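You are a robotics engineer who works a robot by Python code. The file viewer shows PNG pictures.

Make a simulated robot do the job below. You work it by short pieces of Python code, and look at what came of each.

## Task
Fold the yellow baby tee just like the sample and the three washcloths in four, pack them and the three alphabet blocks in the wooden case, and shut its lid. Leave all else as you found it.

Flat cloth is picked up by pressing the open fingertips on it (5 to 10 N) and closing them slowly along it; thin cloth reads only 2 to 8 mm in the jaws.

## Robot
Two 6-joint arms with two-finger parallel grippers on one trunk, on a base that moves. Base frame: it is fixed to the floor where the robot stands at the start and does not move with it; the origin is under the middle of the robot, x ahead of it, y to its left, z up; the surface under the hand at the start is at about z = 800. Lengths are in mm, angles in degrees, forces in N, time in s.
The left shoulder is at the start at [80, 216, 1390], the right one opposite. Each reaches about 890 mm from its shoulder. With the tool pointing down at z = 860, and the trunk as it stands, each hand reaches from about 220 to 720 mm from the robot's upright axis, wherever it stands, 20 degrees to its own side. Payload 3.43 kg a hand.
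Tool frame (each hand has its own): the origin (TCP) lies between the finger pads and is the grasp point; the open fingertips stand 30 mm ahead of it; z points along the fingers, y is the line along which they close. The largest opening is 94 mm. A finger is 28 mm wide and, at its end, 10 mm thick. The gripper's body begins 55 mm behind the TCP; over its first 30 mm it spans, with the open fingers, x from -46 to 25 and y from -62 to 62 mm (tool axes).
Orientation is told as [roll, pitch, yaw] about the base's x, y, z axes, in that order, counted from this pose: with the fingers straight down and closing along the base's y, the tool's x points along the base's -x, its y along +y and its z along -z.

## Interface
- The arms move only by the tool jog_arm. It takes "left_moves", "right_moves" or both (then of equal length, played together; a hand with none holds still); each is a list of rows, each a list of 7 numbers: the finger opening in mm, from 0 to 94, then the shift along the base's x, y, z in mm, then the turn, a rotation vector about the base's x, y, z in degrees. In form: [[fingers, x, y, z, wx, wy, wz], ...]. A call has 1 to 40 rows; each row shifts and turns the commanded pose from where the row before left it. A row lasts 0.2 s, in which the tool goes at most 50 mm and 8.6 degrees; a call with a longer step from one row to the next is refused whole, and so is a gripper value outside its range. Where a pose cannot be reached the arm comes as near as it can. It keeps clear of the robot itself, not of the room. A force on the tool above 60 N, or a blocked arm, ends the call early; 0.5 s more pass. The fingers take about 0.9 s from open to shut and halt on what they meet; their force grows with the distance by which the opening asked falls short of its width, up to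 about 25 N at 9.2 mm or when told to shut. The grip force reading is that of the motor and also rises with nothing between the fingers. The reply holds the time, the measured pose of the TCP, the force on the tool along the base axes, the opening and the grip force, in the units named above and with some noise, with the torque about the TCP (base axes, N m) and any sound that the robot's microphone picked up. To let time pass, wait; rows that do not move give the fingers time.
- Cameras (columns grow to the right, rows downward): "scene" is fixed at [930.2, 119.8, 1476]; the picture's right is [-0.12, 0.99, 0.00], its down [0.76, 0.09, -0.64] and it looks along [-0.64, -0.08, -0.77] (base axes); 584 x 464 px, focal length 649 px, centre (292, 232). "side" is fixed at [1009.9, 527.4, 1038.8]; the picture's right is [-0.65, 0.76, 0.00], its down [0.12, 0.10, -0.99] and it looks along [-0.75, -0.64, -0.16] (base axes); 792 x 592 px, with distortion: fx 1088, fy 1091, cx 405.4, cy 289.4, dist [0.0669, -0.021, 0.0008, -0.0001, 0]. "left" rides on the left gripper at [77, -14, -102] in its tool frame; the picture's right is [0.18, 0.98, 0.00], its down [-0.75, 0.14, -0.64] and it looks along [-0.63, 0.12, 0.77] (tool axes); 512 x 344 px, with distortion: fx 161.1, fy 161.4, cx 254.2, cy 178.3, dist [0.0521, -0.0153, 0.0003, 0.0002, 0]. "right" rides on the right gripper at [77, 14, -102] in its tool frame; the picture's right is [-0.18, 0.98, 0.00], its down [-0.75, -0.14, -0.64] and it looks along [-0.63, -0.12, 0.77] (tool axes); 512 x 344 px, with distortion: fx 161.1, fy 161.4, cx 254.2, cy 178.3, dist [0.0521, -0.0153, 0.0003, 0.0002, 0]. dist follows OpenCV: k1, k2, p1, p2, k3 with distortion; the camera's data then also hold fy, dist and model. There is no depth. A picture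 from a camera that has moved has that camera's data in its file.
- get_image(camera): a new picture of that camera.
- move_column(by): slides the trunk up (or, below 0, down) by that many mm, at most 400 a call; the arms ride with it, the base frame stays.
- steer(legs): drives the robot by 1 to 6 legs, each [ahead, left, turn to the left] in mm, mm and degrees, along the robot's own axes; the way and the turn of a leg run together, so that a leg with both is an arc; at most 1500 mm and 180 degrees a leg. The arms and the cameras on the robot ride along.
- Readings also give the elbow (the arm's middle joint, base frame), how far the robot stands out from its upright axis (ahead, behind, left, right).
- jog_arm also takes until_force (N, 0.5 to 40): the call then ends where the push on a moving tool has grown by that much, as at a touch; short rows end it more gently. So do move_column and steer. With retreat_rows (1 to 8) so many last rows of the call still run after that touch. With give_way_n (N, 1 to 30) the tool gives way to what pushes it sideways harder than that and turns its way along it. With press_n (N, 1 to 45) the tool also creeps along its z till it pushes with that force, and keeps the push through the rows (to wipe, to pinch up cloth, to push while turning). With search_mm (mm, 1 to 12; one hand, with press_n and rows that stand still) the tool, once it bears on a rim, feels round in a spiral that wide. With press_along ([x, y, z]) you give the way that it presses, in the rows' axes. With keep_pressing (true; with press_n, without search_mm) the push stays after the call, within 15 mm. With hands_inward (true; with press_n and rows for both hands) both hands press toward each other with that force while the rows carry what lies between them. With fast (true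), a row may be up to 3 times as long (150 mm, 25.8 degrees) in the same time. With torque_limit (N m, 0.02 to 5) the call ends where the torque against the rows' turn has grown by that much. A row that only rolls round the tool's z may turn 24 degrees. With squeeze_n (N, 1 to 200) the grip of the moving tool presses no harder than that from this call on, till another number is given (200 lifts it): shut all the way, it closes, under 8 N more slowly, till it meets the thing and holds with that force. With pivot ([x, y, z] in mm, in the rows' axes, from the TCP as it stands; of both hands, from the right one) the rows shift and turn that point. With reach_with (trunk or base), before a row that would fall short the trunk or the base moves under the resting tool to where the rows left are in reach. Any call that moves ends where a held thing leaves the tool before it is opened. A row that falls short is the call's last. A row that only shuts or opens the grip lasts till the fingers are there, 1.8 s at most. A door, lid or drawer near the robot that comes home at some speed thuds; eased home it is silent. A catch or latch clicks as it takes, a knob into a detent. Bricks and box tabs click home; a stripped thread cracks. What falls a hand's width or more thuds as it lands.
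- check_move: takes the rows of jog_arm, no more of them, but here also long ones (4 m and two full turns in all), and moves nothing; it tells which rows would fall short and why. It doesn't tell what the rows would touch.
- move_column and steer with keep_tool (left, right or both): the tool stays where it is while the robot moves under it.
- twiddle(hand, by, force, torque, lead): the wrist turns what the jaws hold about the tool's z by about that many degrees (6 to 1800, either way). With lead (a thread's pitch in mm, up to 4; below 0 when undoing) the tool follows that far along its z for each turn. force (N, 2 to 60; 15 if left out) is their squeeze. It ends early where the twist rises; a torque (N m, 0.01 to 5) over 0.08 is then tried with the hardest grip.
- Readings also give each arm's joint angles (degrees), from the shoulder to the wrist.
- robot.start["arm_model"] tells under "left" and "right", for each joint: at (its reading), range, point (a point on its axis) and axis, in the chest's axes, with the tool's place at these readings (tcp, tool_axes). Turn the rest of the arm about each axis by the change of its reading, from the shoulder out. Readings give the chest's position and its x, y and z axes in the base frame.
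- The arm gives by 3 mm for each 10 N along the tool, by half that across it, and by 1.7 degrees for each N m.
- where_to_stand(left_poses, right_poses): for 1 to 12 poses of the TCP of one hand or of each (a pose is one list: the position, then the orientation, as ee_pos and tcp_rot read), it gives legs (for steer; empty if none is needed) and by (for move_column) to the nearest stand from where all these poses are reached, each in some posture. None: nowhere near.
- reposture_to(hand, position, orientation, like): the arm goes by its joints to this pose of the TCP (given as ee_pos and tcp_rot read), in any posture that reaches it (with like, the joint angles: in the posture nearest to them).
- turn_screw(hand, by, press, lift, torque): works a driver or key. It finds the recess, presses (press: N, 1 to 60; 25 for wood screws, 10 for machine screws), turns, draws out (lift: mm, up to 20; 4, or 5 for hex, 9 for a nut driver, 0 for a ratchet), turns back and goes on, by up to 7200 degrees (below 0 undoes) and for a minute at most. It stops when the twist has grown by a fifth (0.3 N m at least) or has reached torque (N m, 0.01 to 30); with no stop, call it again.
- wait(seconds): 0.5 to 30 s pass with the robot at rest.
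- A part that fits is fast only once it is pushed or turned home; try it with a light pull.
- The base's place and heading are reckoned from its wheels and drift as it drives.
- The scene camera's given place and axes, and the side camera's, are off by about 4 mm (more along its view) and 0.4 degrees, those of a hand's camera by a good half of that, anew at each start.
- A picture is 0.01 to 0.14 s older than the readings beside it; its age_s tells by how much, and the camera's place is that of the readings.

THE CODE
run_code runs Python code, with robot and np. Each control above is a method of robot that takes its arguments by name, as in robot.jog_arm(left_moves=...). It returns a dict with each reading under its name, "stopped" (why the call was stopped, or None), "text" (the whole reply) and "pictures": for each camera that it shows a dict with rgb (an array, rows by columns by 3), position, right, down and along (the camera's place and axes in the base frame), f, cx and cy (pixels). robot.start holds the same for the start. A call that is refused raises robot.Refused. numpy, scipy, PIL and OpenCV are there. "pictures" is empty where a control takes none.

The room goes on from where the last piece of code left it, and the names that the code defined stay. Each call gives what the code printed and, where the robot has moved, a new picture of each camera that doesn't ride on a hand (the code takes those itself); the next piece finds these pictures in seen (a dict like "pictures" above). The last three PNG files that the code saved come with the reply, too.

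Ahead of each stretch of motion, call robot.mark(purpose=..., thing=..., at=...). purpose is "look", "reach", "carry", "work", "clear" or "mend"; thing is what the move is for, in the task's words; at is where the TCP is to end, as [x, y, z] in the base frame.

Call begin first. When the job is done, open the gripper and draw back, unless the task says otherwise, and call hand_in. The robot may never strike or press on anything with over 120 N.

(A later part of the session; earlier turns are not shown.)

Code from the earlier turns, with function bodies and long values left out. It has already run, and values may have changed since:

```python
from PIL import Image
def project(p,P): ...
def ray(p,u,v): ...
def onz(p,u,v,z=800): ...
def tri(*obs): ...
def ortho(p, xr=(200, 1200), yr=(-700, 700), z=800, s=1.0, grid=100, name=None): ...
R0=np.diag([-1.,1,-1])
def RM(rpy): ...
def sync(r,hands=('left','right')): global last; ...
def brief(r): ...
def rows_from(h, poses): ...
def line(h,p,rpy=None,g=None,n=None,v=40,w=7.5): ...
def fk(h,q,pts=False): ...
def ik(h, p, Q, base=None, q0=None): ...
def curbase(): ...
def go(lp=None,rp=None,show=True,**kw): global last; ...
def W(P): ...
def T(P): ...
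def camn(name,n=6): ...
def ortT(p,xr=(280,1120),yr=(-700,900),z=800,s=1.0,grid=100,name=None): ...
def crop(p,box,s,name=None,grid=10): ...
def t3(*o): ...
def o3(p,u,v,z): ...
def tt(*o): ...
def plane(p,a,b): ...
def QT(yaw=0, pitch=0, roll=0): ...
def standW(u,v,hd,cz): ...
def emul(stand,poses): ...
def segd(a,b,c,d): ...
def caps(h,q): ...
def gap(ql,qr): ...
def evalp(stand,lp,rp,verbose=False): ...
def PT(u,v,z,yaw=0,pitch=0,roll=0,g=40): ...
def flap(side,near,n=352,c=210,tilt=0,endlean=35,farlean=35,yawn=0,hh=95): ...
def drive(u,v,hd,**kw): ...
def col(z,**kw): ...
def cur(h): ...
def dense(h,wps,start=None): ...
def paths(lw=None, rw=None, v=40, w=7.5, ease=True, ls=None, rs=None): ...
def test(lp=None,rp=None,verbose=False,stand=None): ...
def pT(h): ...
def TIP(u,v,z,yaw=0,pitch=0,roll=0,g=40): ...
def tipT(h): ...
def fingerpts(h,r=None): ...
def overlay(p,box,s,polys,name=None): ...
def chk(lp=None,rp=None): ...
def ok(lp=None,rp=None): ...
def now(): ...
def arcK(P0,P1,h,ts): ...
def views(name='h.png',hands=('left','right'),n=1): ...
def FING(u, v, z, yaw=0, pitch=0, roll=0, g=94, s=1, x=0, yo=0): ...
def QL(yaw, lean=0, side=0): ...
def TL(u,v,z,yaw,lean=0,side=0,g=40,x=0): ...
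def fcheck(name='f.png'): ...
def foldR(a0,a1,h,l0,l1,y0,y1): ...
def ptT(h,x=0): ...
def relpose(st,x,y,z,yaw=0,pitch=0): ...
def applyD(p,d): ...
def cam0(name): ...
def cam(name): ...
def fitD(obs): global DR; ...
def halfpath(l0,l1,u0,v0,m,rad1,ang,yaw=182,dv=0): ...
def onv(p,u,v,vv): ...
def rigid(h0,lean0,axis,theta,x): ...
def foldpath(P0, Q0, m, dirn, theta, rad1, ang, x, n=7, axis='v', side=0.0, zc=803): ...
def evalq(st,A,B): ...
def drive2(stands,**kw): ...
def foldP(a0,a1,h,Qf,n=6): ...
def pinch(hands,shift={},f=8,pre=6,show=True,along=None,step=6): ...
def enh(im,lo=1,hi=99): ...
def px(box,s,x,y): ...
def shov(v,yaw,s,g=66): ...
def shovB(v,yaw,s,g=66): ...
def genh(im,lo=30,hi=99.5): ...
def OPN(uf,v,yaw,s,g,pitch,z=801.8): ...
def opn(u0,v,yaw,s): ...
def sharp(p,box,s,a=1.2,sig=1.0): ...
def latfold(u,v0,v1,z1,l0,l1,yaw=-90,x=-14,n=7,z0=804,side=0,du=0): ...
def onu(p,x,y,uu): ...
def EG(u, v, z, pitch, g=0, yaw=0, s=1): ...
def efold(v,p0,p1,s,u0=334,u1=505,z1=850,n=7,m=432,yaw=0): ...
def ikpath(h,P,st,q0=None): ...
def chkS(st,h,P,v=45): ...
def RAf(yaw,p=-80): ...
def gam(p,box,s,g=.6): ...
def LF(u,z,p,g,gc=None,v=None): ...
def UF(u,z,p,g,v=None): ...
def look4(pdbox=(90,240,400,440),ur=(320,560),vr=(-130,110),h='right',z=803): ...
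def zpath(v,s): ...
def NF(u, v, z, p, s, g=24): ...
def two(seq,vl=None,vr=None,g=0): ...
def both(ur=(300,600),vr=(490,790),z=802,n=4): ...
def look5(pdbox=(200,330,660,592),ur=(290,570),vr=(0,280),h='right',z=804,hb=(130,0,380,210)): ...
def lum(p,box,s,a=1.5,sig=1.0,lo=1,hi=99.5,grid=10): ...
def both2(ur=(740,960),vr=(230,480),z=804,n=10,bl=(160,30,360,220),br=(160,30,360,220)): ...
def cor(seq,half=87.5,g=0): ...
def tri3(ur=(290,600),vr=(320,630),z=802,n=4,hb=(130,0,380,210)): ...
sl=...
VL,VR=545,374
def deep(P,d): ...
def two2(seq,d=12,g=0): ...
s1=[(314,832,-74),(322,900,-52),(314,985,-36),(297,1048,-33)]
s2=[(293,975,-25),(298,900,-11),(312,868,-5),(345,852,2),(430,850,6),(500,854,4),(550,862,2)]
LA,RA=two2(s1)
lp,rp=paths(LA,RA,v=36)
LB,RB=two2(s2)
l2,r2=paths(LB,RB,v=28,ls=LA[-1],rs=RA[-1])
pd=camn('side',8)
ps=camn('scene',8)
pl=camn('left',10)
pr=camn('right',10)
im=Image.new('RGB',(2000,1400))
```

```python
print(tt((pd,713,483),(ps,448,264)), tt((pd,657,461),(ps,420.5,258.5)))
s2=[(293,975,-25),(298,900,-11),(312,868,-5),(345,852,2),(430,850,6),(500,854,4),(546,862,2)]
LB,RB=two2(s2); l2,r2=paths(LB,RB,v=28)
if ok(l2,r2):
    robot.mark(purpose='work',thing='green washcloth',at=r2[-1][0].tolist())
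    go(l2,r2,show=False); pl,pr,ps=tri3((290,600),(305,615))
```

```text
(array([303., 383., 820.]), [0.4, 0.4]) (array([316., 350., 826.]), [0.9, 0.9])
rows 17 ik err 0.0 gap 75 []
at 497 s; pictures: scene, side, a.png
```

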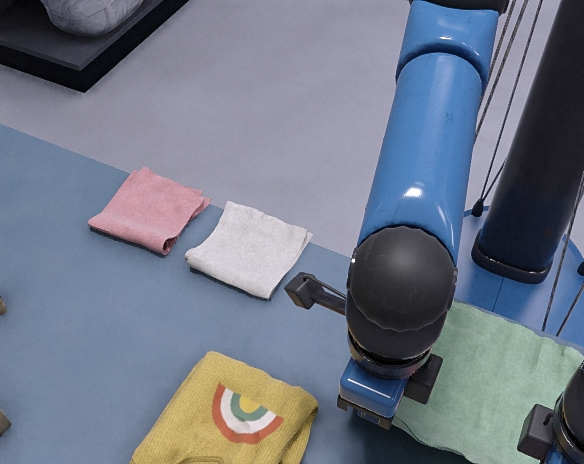

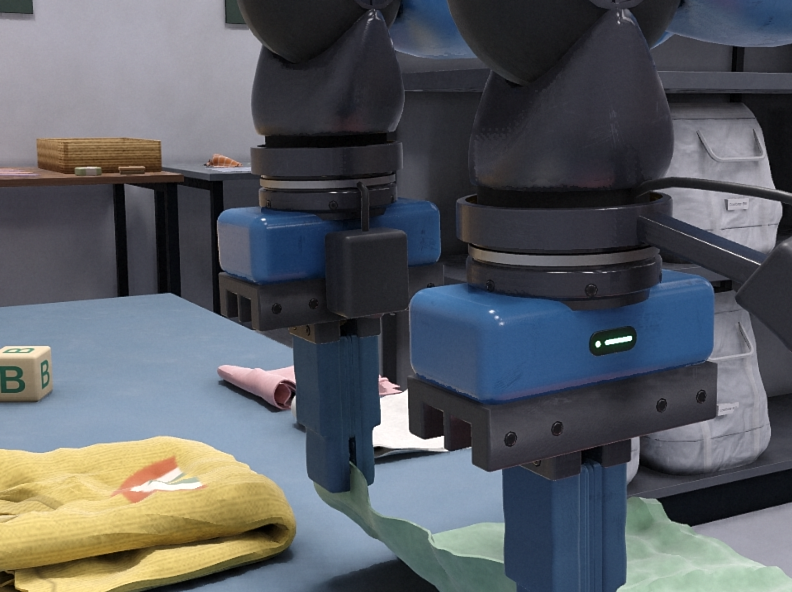

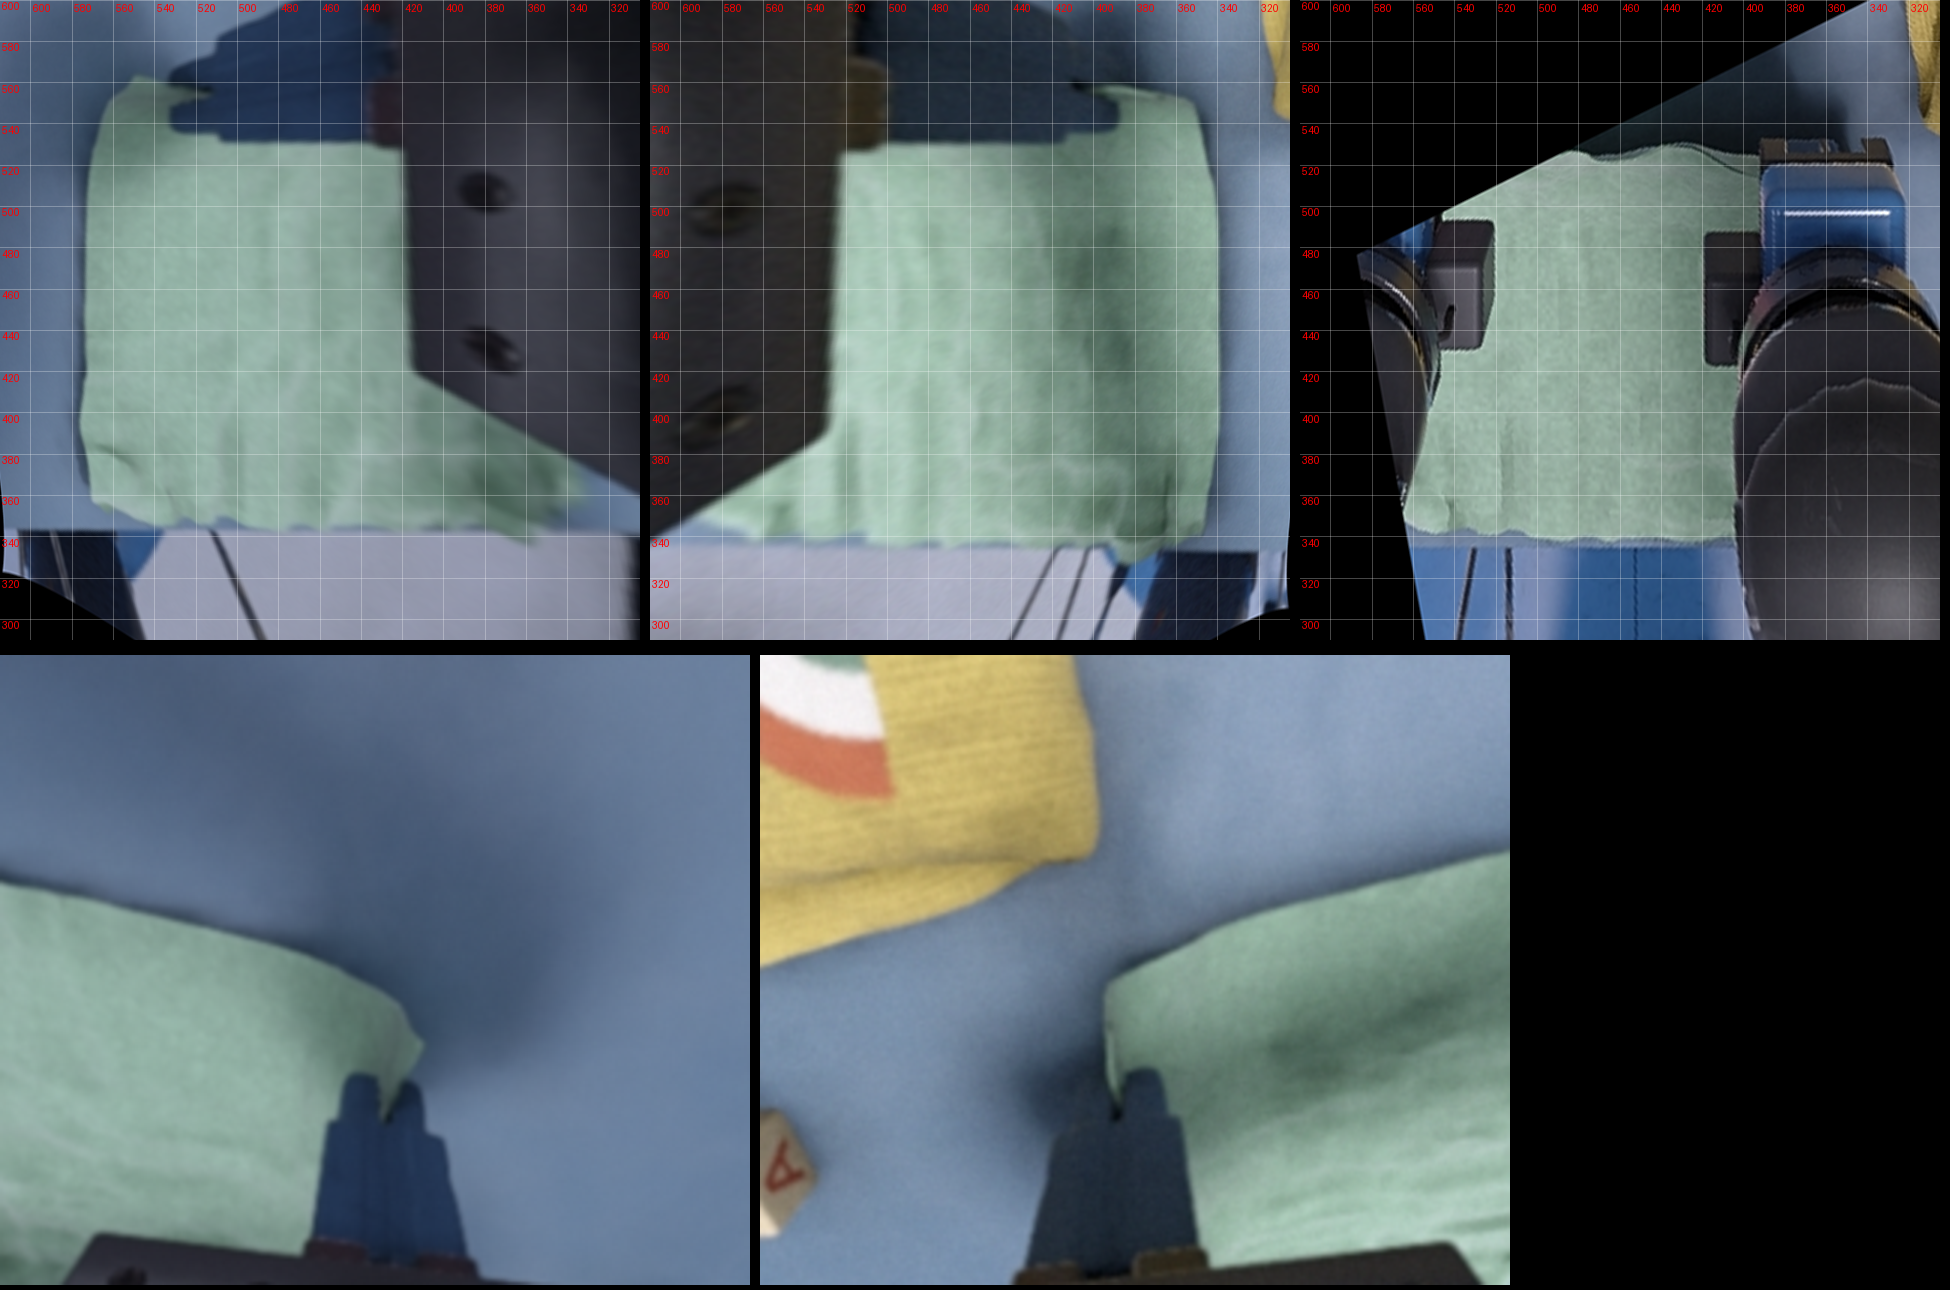

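```python
s3=[(510,887,1),(465,904,0),(421,892,-6),(391,862,-18),(375,839,-32)]
LB,RB=two2(s3); l2,r2=paths(LB,RB,v=24)
if ok(l2,r2):
    robot.mark(purpose='work',thing='green washcloth',at=EG(356,VR,821,-55,0,0,1)[0].tolist())
    go(l2,r2,show=False); pl,pr,ps=tri3((290,600),(305,615))
```

```text
rows 11 ik err 0.0 gap 75 []
at 500 s; pictures: scene, side, a.png
```

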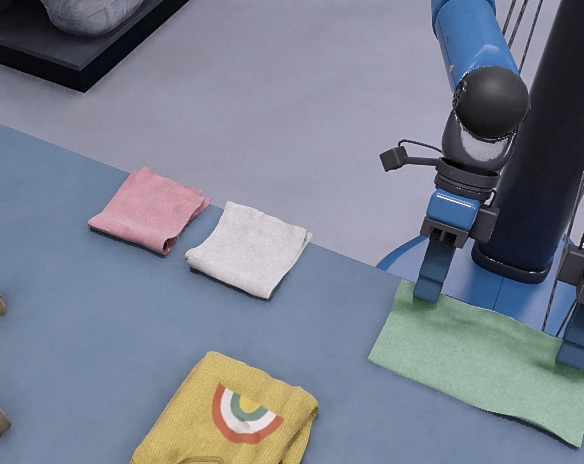

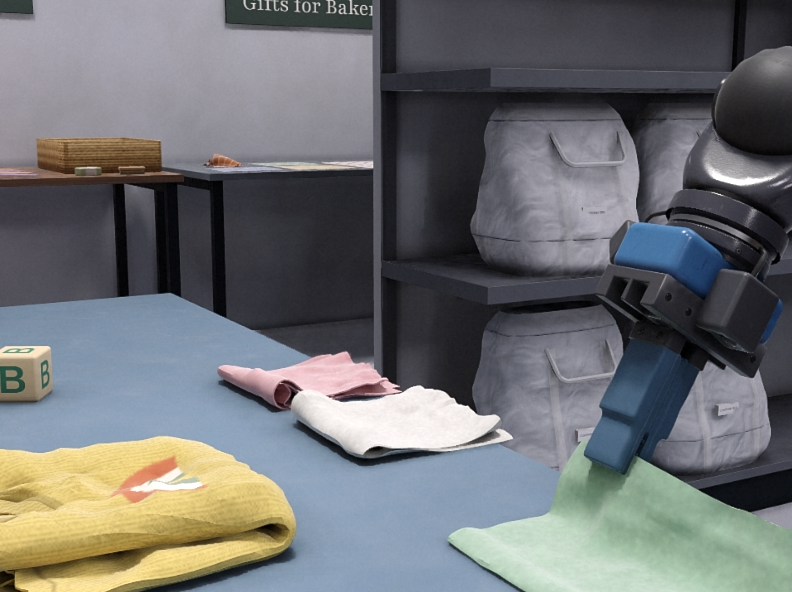

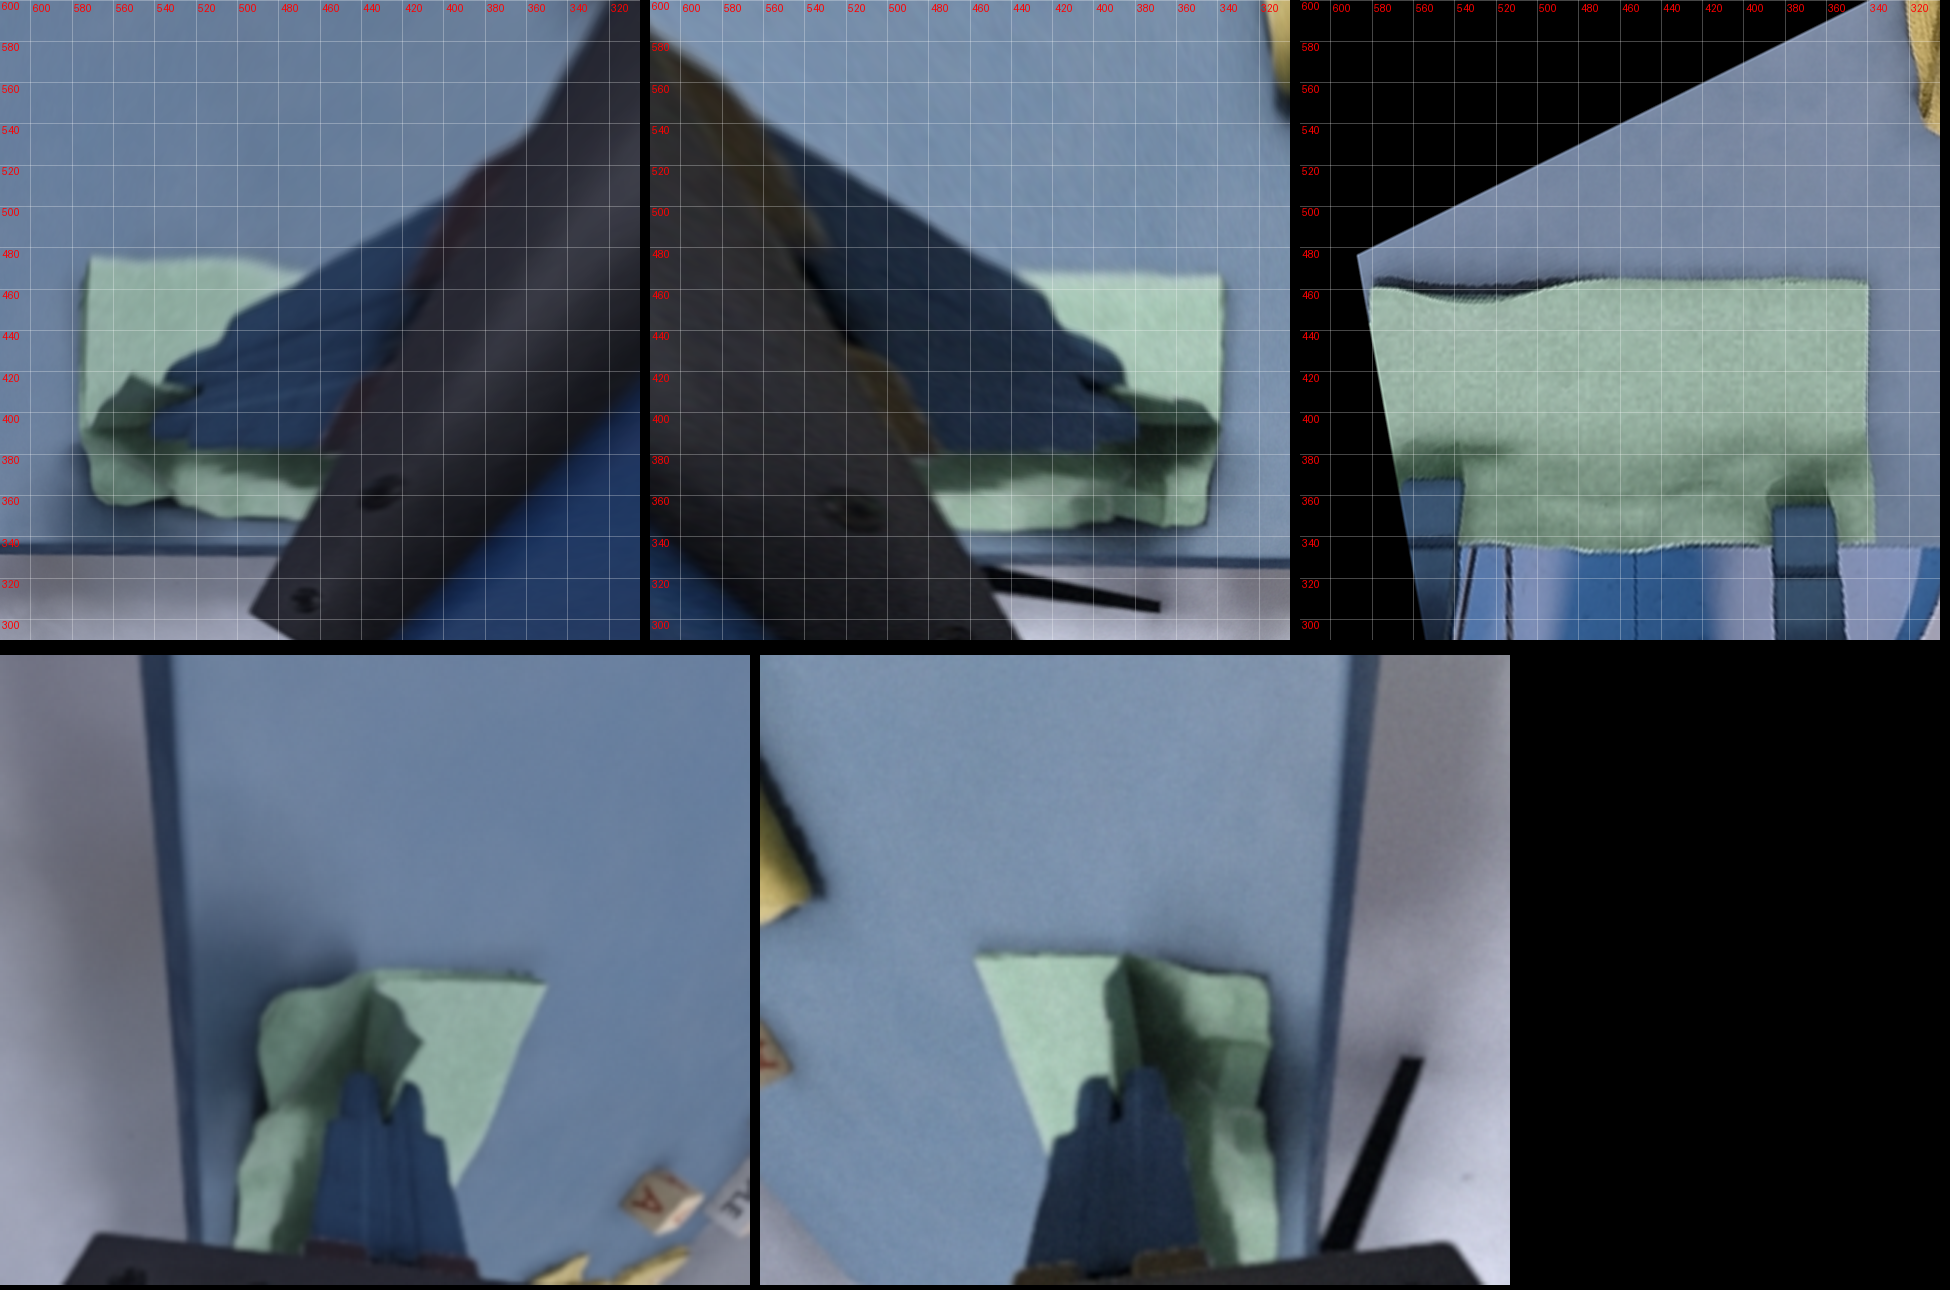

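```python
s4=[(371,833,-39,0),(367,828,-46,0),(364,825,-52,0),(363,824,-55,0),(362,825,-56,18),(357,826,-57,22),(345,829,-57,24),(328,837,-56,32),(320,853,-52,44)]
l1,r1=two2(s4); l1=[(p+np.array([0,0,min(5,1.5*(i+1))]),Q,g) for i,(p,Q,g) in enumerate(l1)]
LA=[TIP(340,605,895,-85,-38,0,46),TIP(350,712,945,-70,-25,0,46)]
RA=[TIP(355,400,885,55,-28,0,62),TIP(401,455,862,2,-4,0,84)]
l2,r2=paths(LA,RA,v=42,w=8.2,ls=l1[-1],rs=r1[-1])
if ok(l1+l2,r1+r2):
    robot.mark(purpose='work',thing='green washcloth',at=r1[3][0].tolist())
    go(l1,r1,show=False)
    robot.mark(purpose='reach',thing='green washcloth',at=TIP(405,457,806,0,0,0,86)[0].tolist())
    go(l2,r2,show=False); pl,pr,ps=tri3((290,600),(305,615),z=805)
```

```text
rows 23 ik err 0.0 gap 75 []
at 506 s; pictures: scene, side, a.png
```

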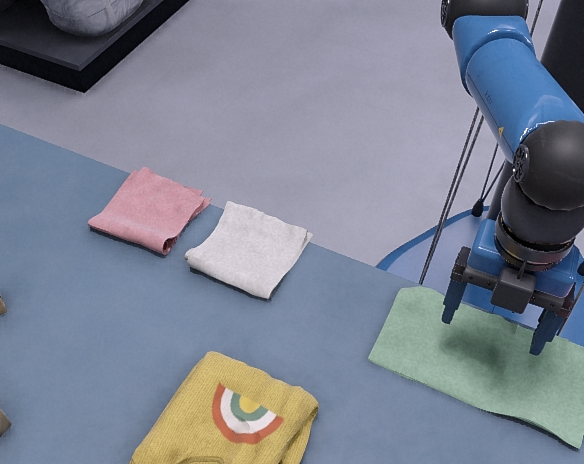

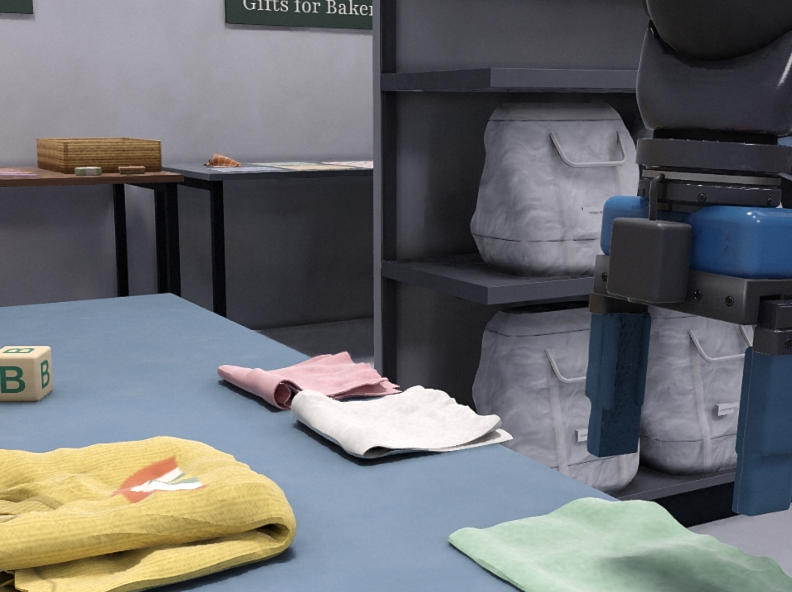

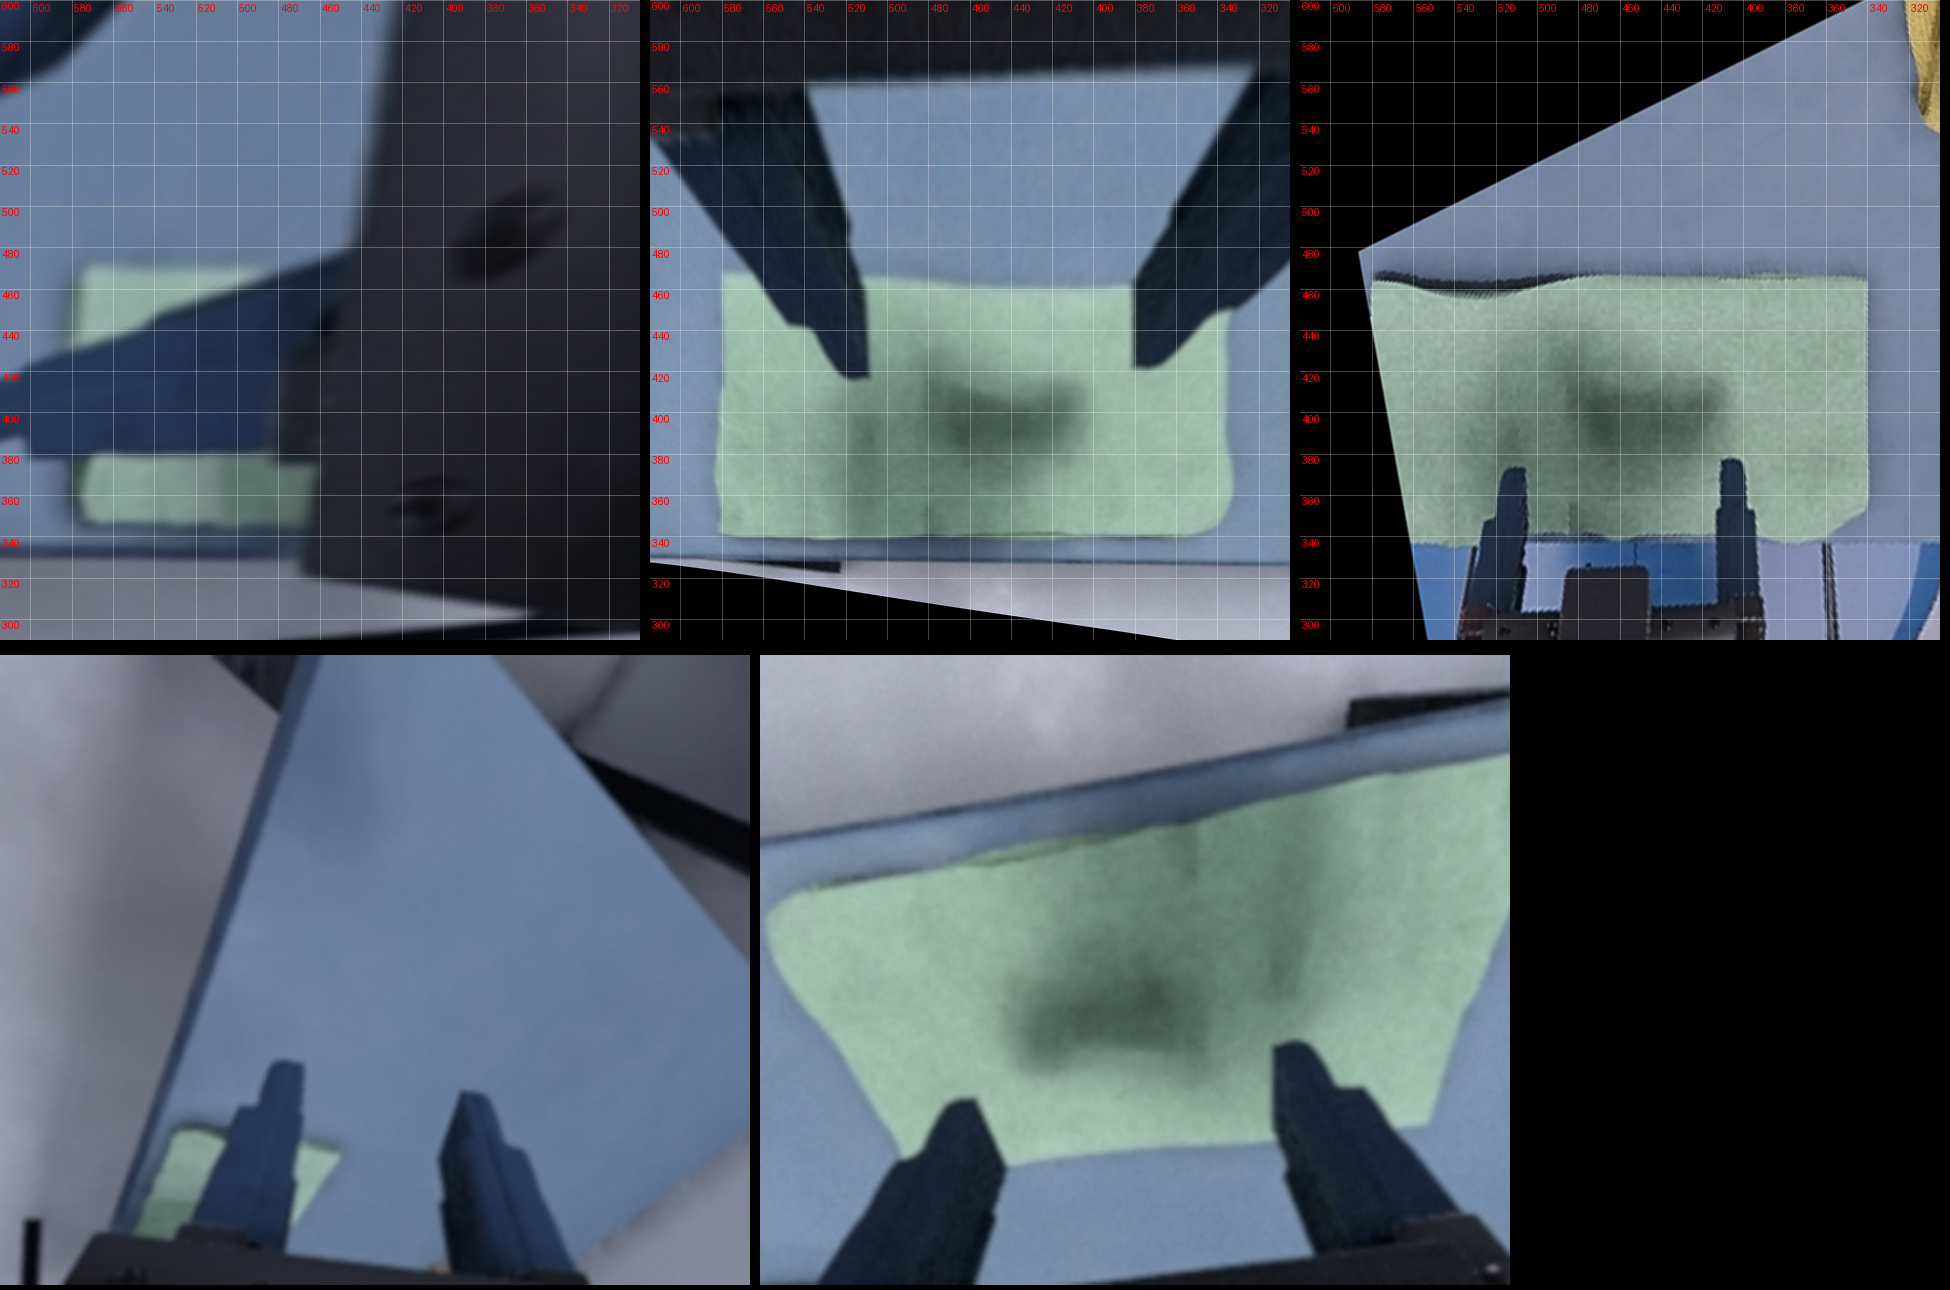

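```python
RA=[TIP(405,459,830,0,0,0,86),TIP(405,459,807,0,0,0,86)]
_,r1=paths(None,RA,v=24)
RB=[TIP(u,v,807,y,0,0,86) for u,v,y in[(428,452,16),(448,441,42),(455,424,66),(450,407,85),(434,400,91)]]
_,r2=paths(None,RB,v=20,w=6.5,rs=RA[-1])
r2=[RA[-1]]*3+r2
if ok(None,r1+r2):
    go(None,r1,show=False)
    robot.mark(purpose='work',thing='green washcloth',at=RB[-1][0].tolist())
    go(None,r2,press_n=8,show=False); print(tipT('right')); pl,pr,ps=tri3((290,600),(250,560),z=805)
```

```text
rows 23 ik err 0.0 gap 166 []
[436.7 399.9 801.7]
at 512 s; pictures: scene, side, a.png
```

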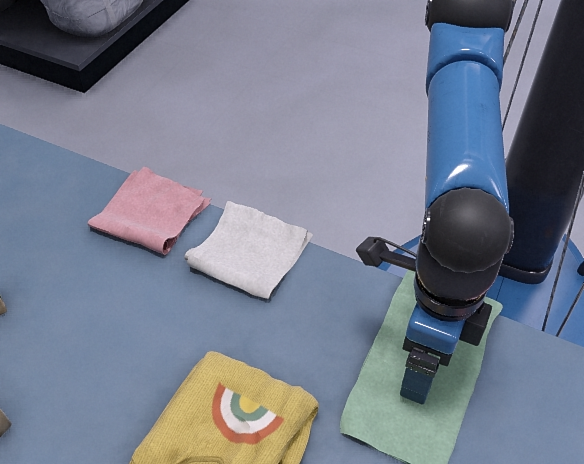

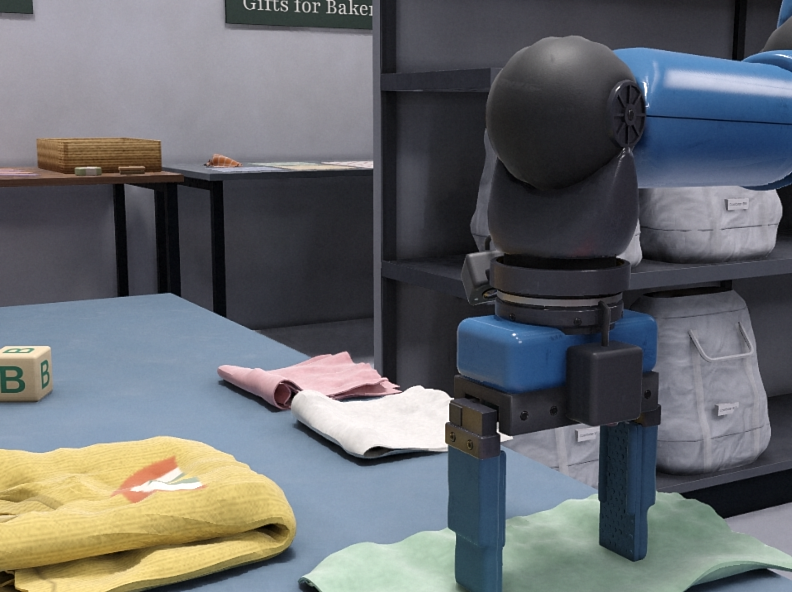

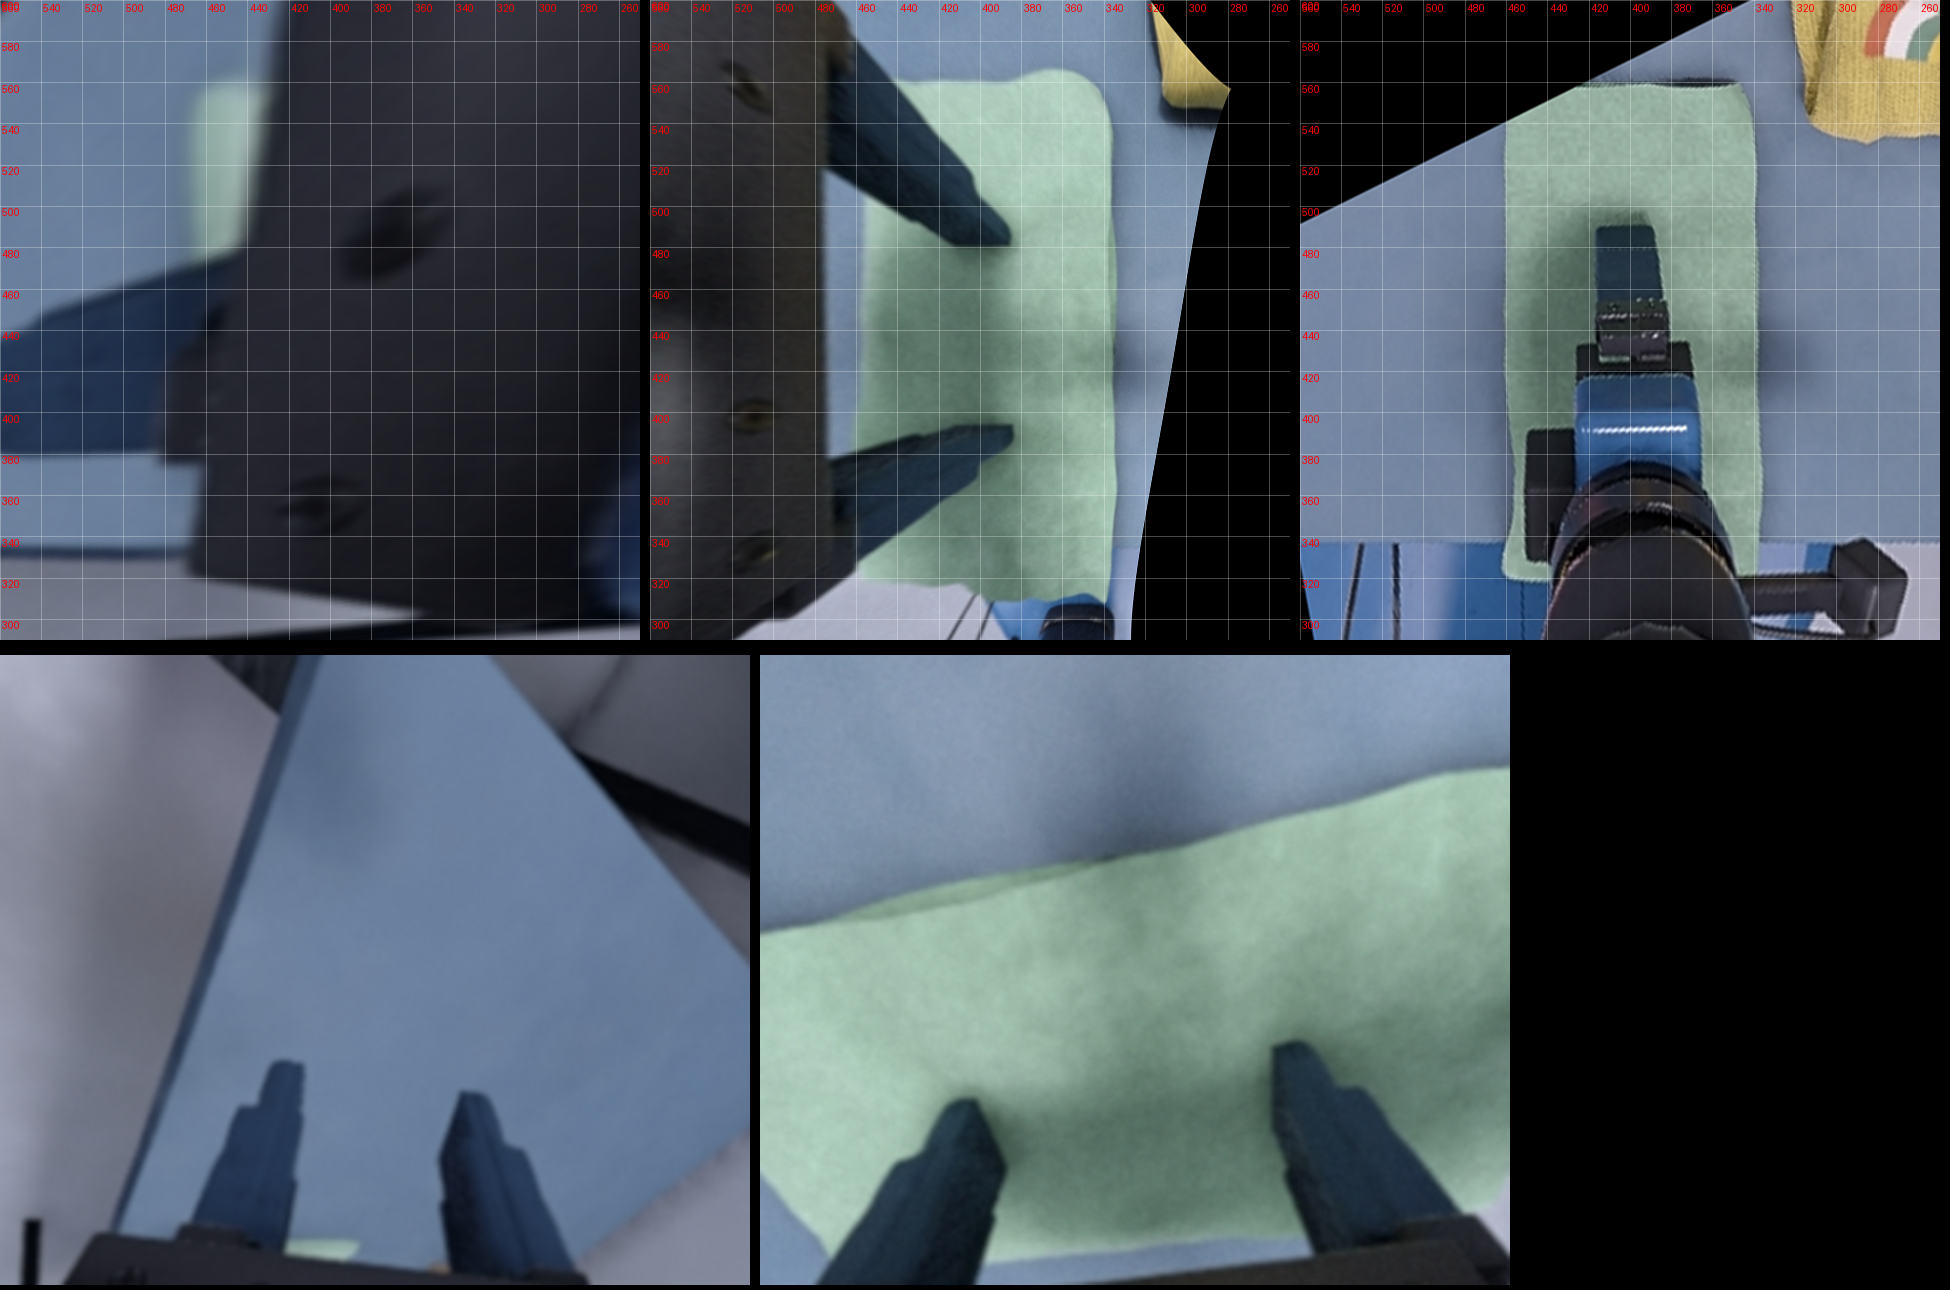

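```python
V0=394
RA=[TIP(435,399,832,90,-2,0,84),EG(372,V0,876,-34,70,0,1),EG(298,V0,860,-66,58,0,1),EG(286,V0,820,-79,56,0,1),EG(296,V0,804,-82,56,0,1)]
_,rp=paths(None,RA,v=40,w=8.2)
if ok(None,rp):
    robot.mark(purpose='reach',thing='green washcloth',at=EG(333,V0,804,-82,0,0,1)[0].tolist())
    go(None,rp,show=False); pr=camn('right',8); ps=camn('scene',4); pd=camn('side',4)
    im=Image.new('RGB',(2000,1100)); im.paste(gam(pr,(180,0,330,220),5,.8),(0,0)); im.paste(ortT(ps,(290,590),(280,520),z=808,s=2.5,grid=20),(750,0)); im.paste(sharp(pd,(580,450,792,592),3,.5),(1360,0)); im.save('a.png')
```

```text
rows 12 ik err 0.0 gap 209 []
at 516 s; pictures: scene, side, a.png
```

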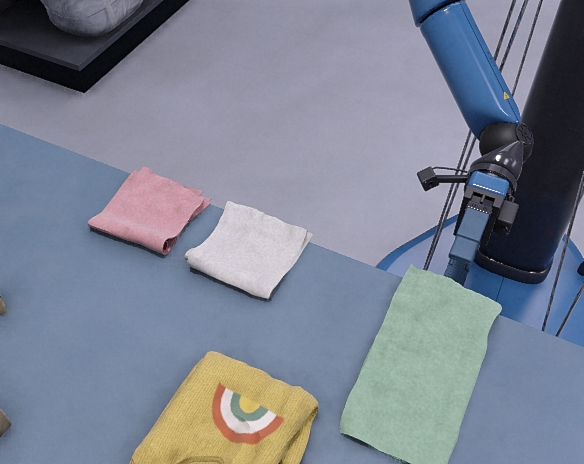

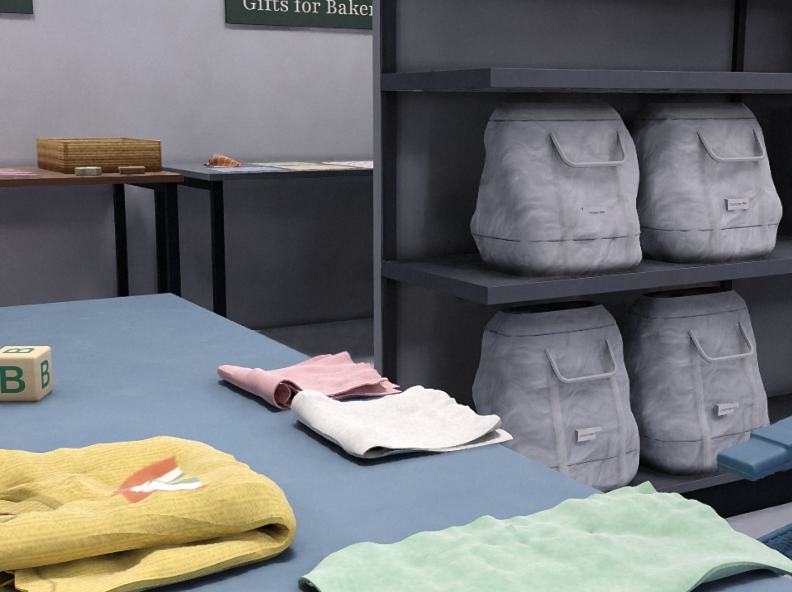

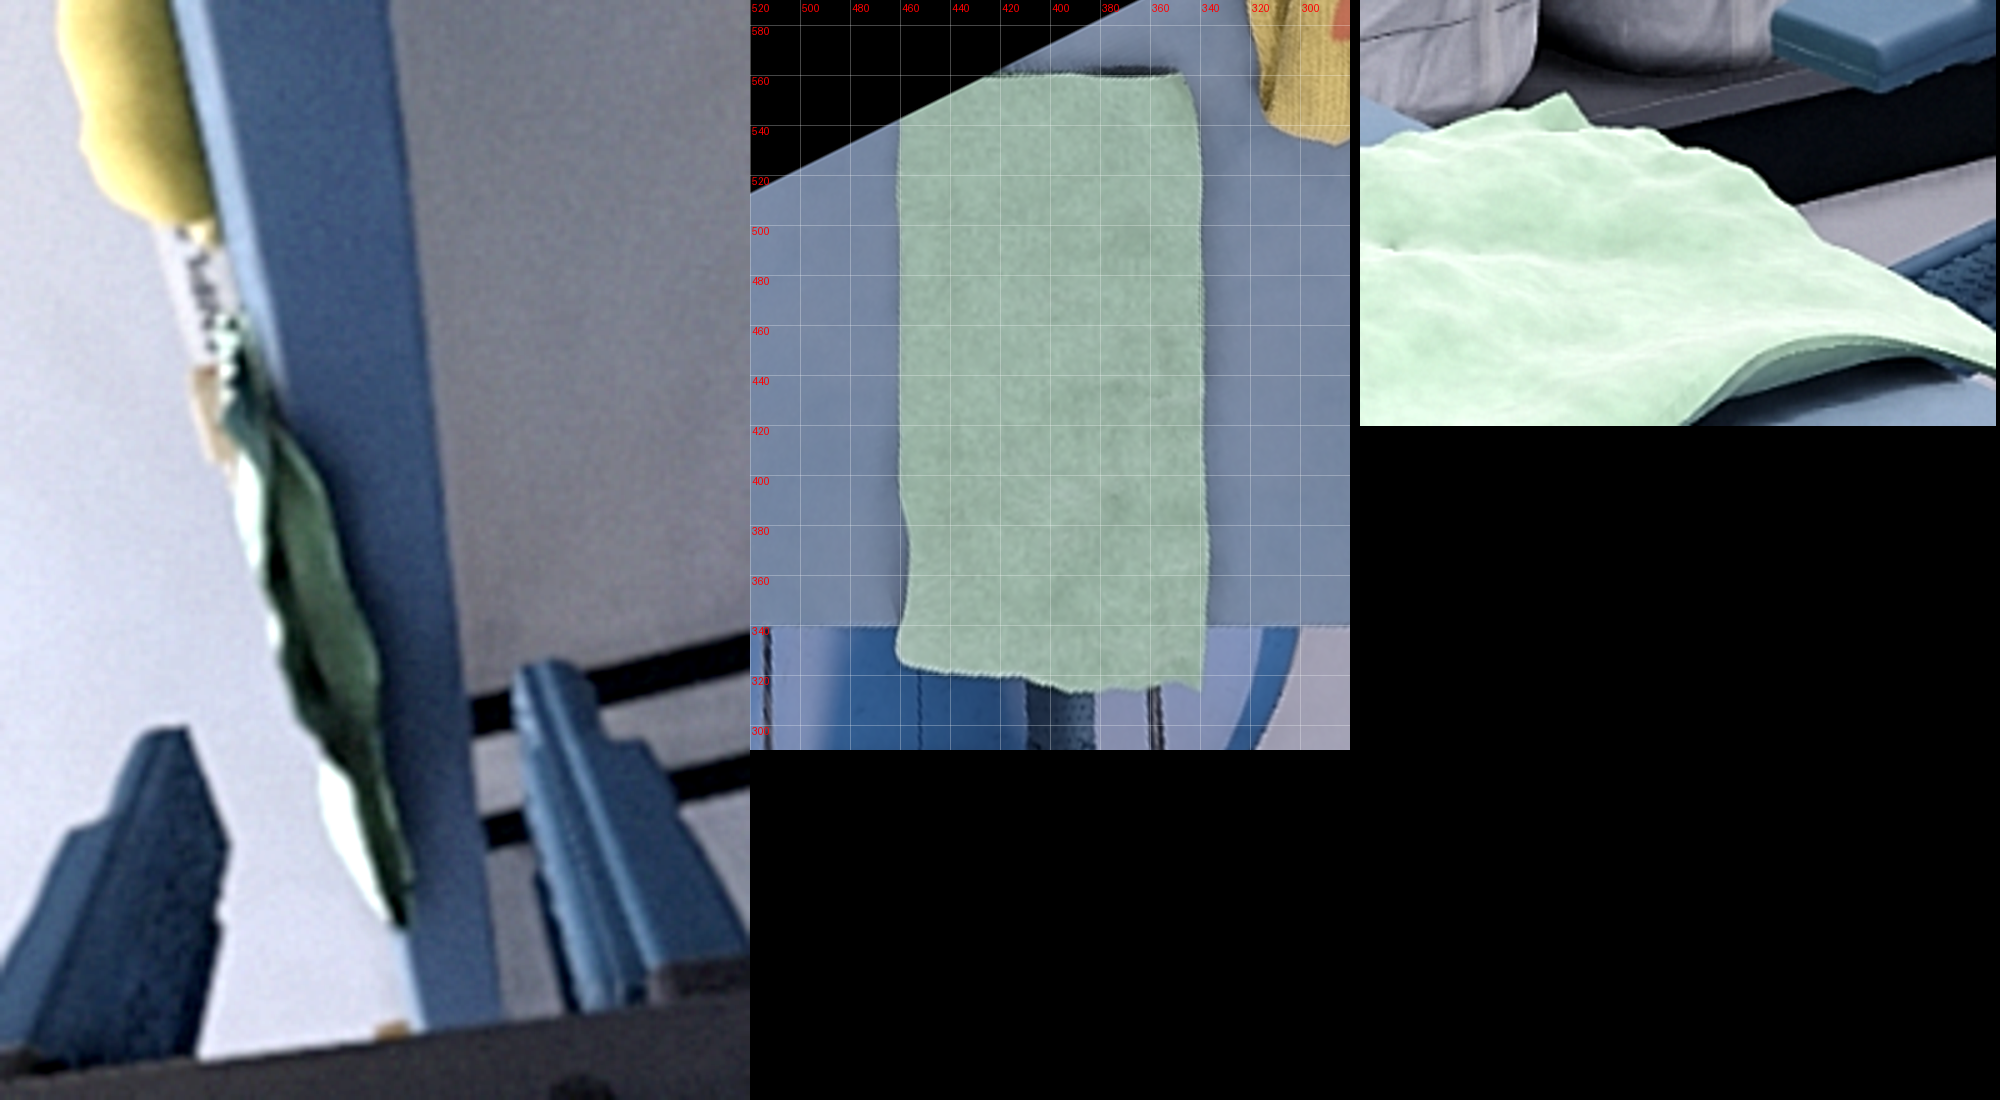

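```python
seq=[(306,804,56),(318,804,56),(328,804,52),(331,804,38),(332,804.5,24),(332,805,10),(332,805,0),(332,805,0)]
rp=[EG(u,V0,z,-82,g,0,1) for u,z,g in seq]
if ok(None,rp):
    go(None,rp); pr=camn('right',6); ps=camn('scene',4)
    im=Image.new('RGB',(1500,1100)); im.paste(gam(pr,(180,0,330,220),5,.8),(0,0)); im.paste(ortT(ps,(290,590),(280,520),z=808,s=2.5,grid=20),(750,0)); im.save('a.png')
```

```text
rows 8 ik err 0.0 gap 259 []
t 527.2 stopped None base [54.6, 482.0, -19.3] chest [54.0, 484.6, 1385.1]
  left [556.9, 557.0, 970.4] [23.5, -8.2, -91.5] F [1.9, 1.1, -1.0] w 47.1 gf 0.0 q [3.8, -6.4, 0.0, 128.2, 1.8, -97.0, -73.7]
  right [414.8, 270.6, 804.7] [-81.8, 0.2, 70.6] F [2.1, 1.7, 2.6] w 3.0 gf 6.2 q [-46.1, -16.8, 0.0, 76.2, -107.6, -48.6, 33.9]
at 527 s; pictures: scene, side, a.png
```

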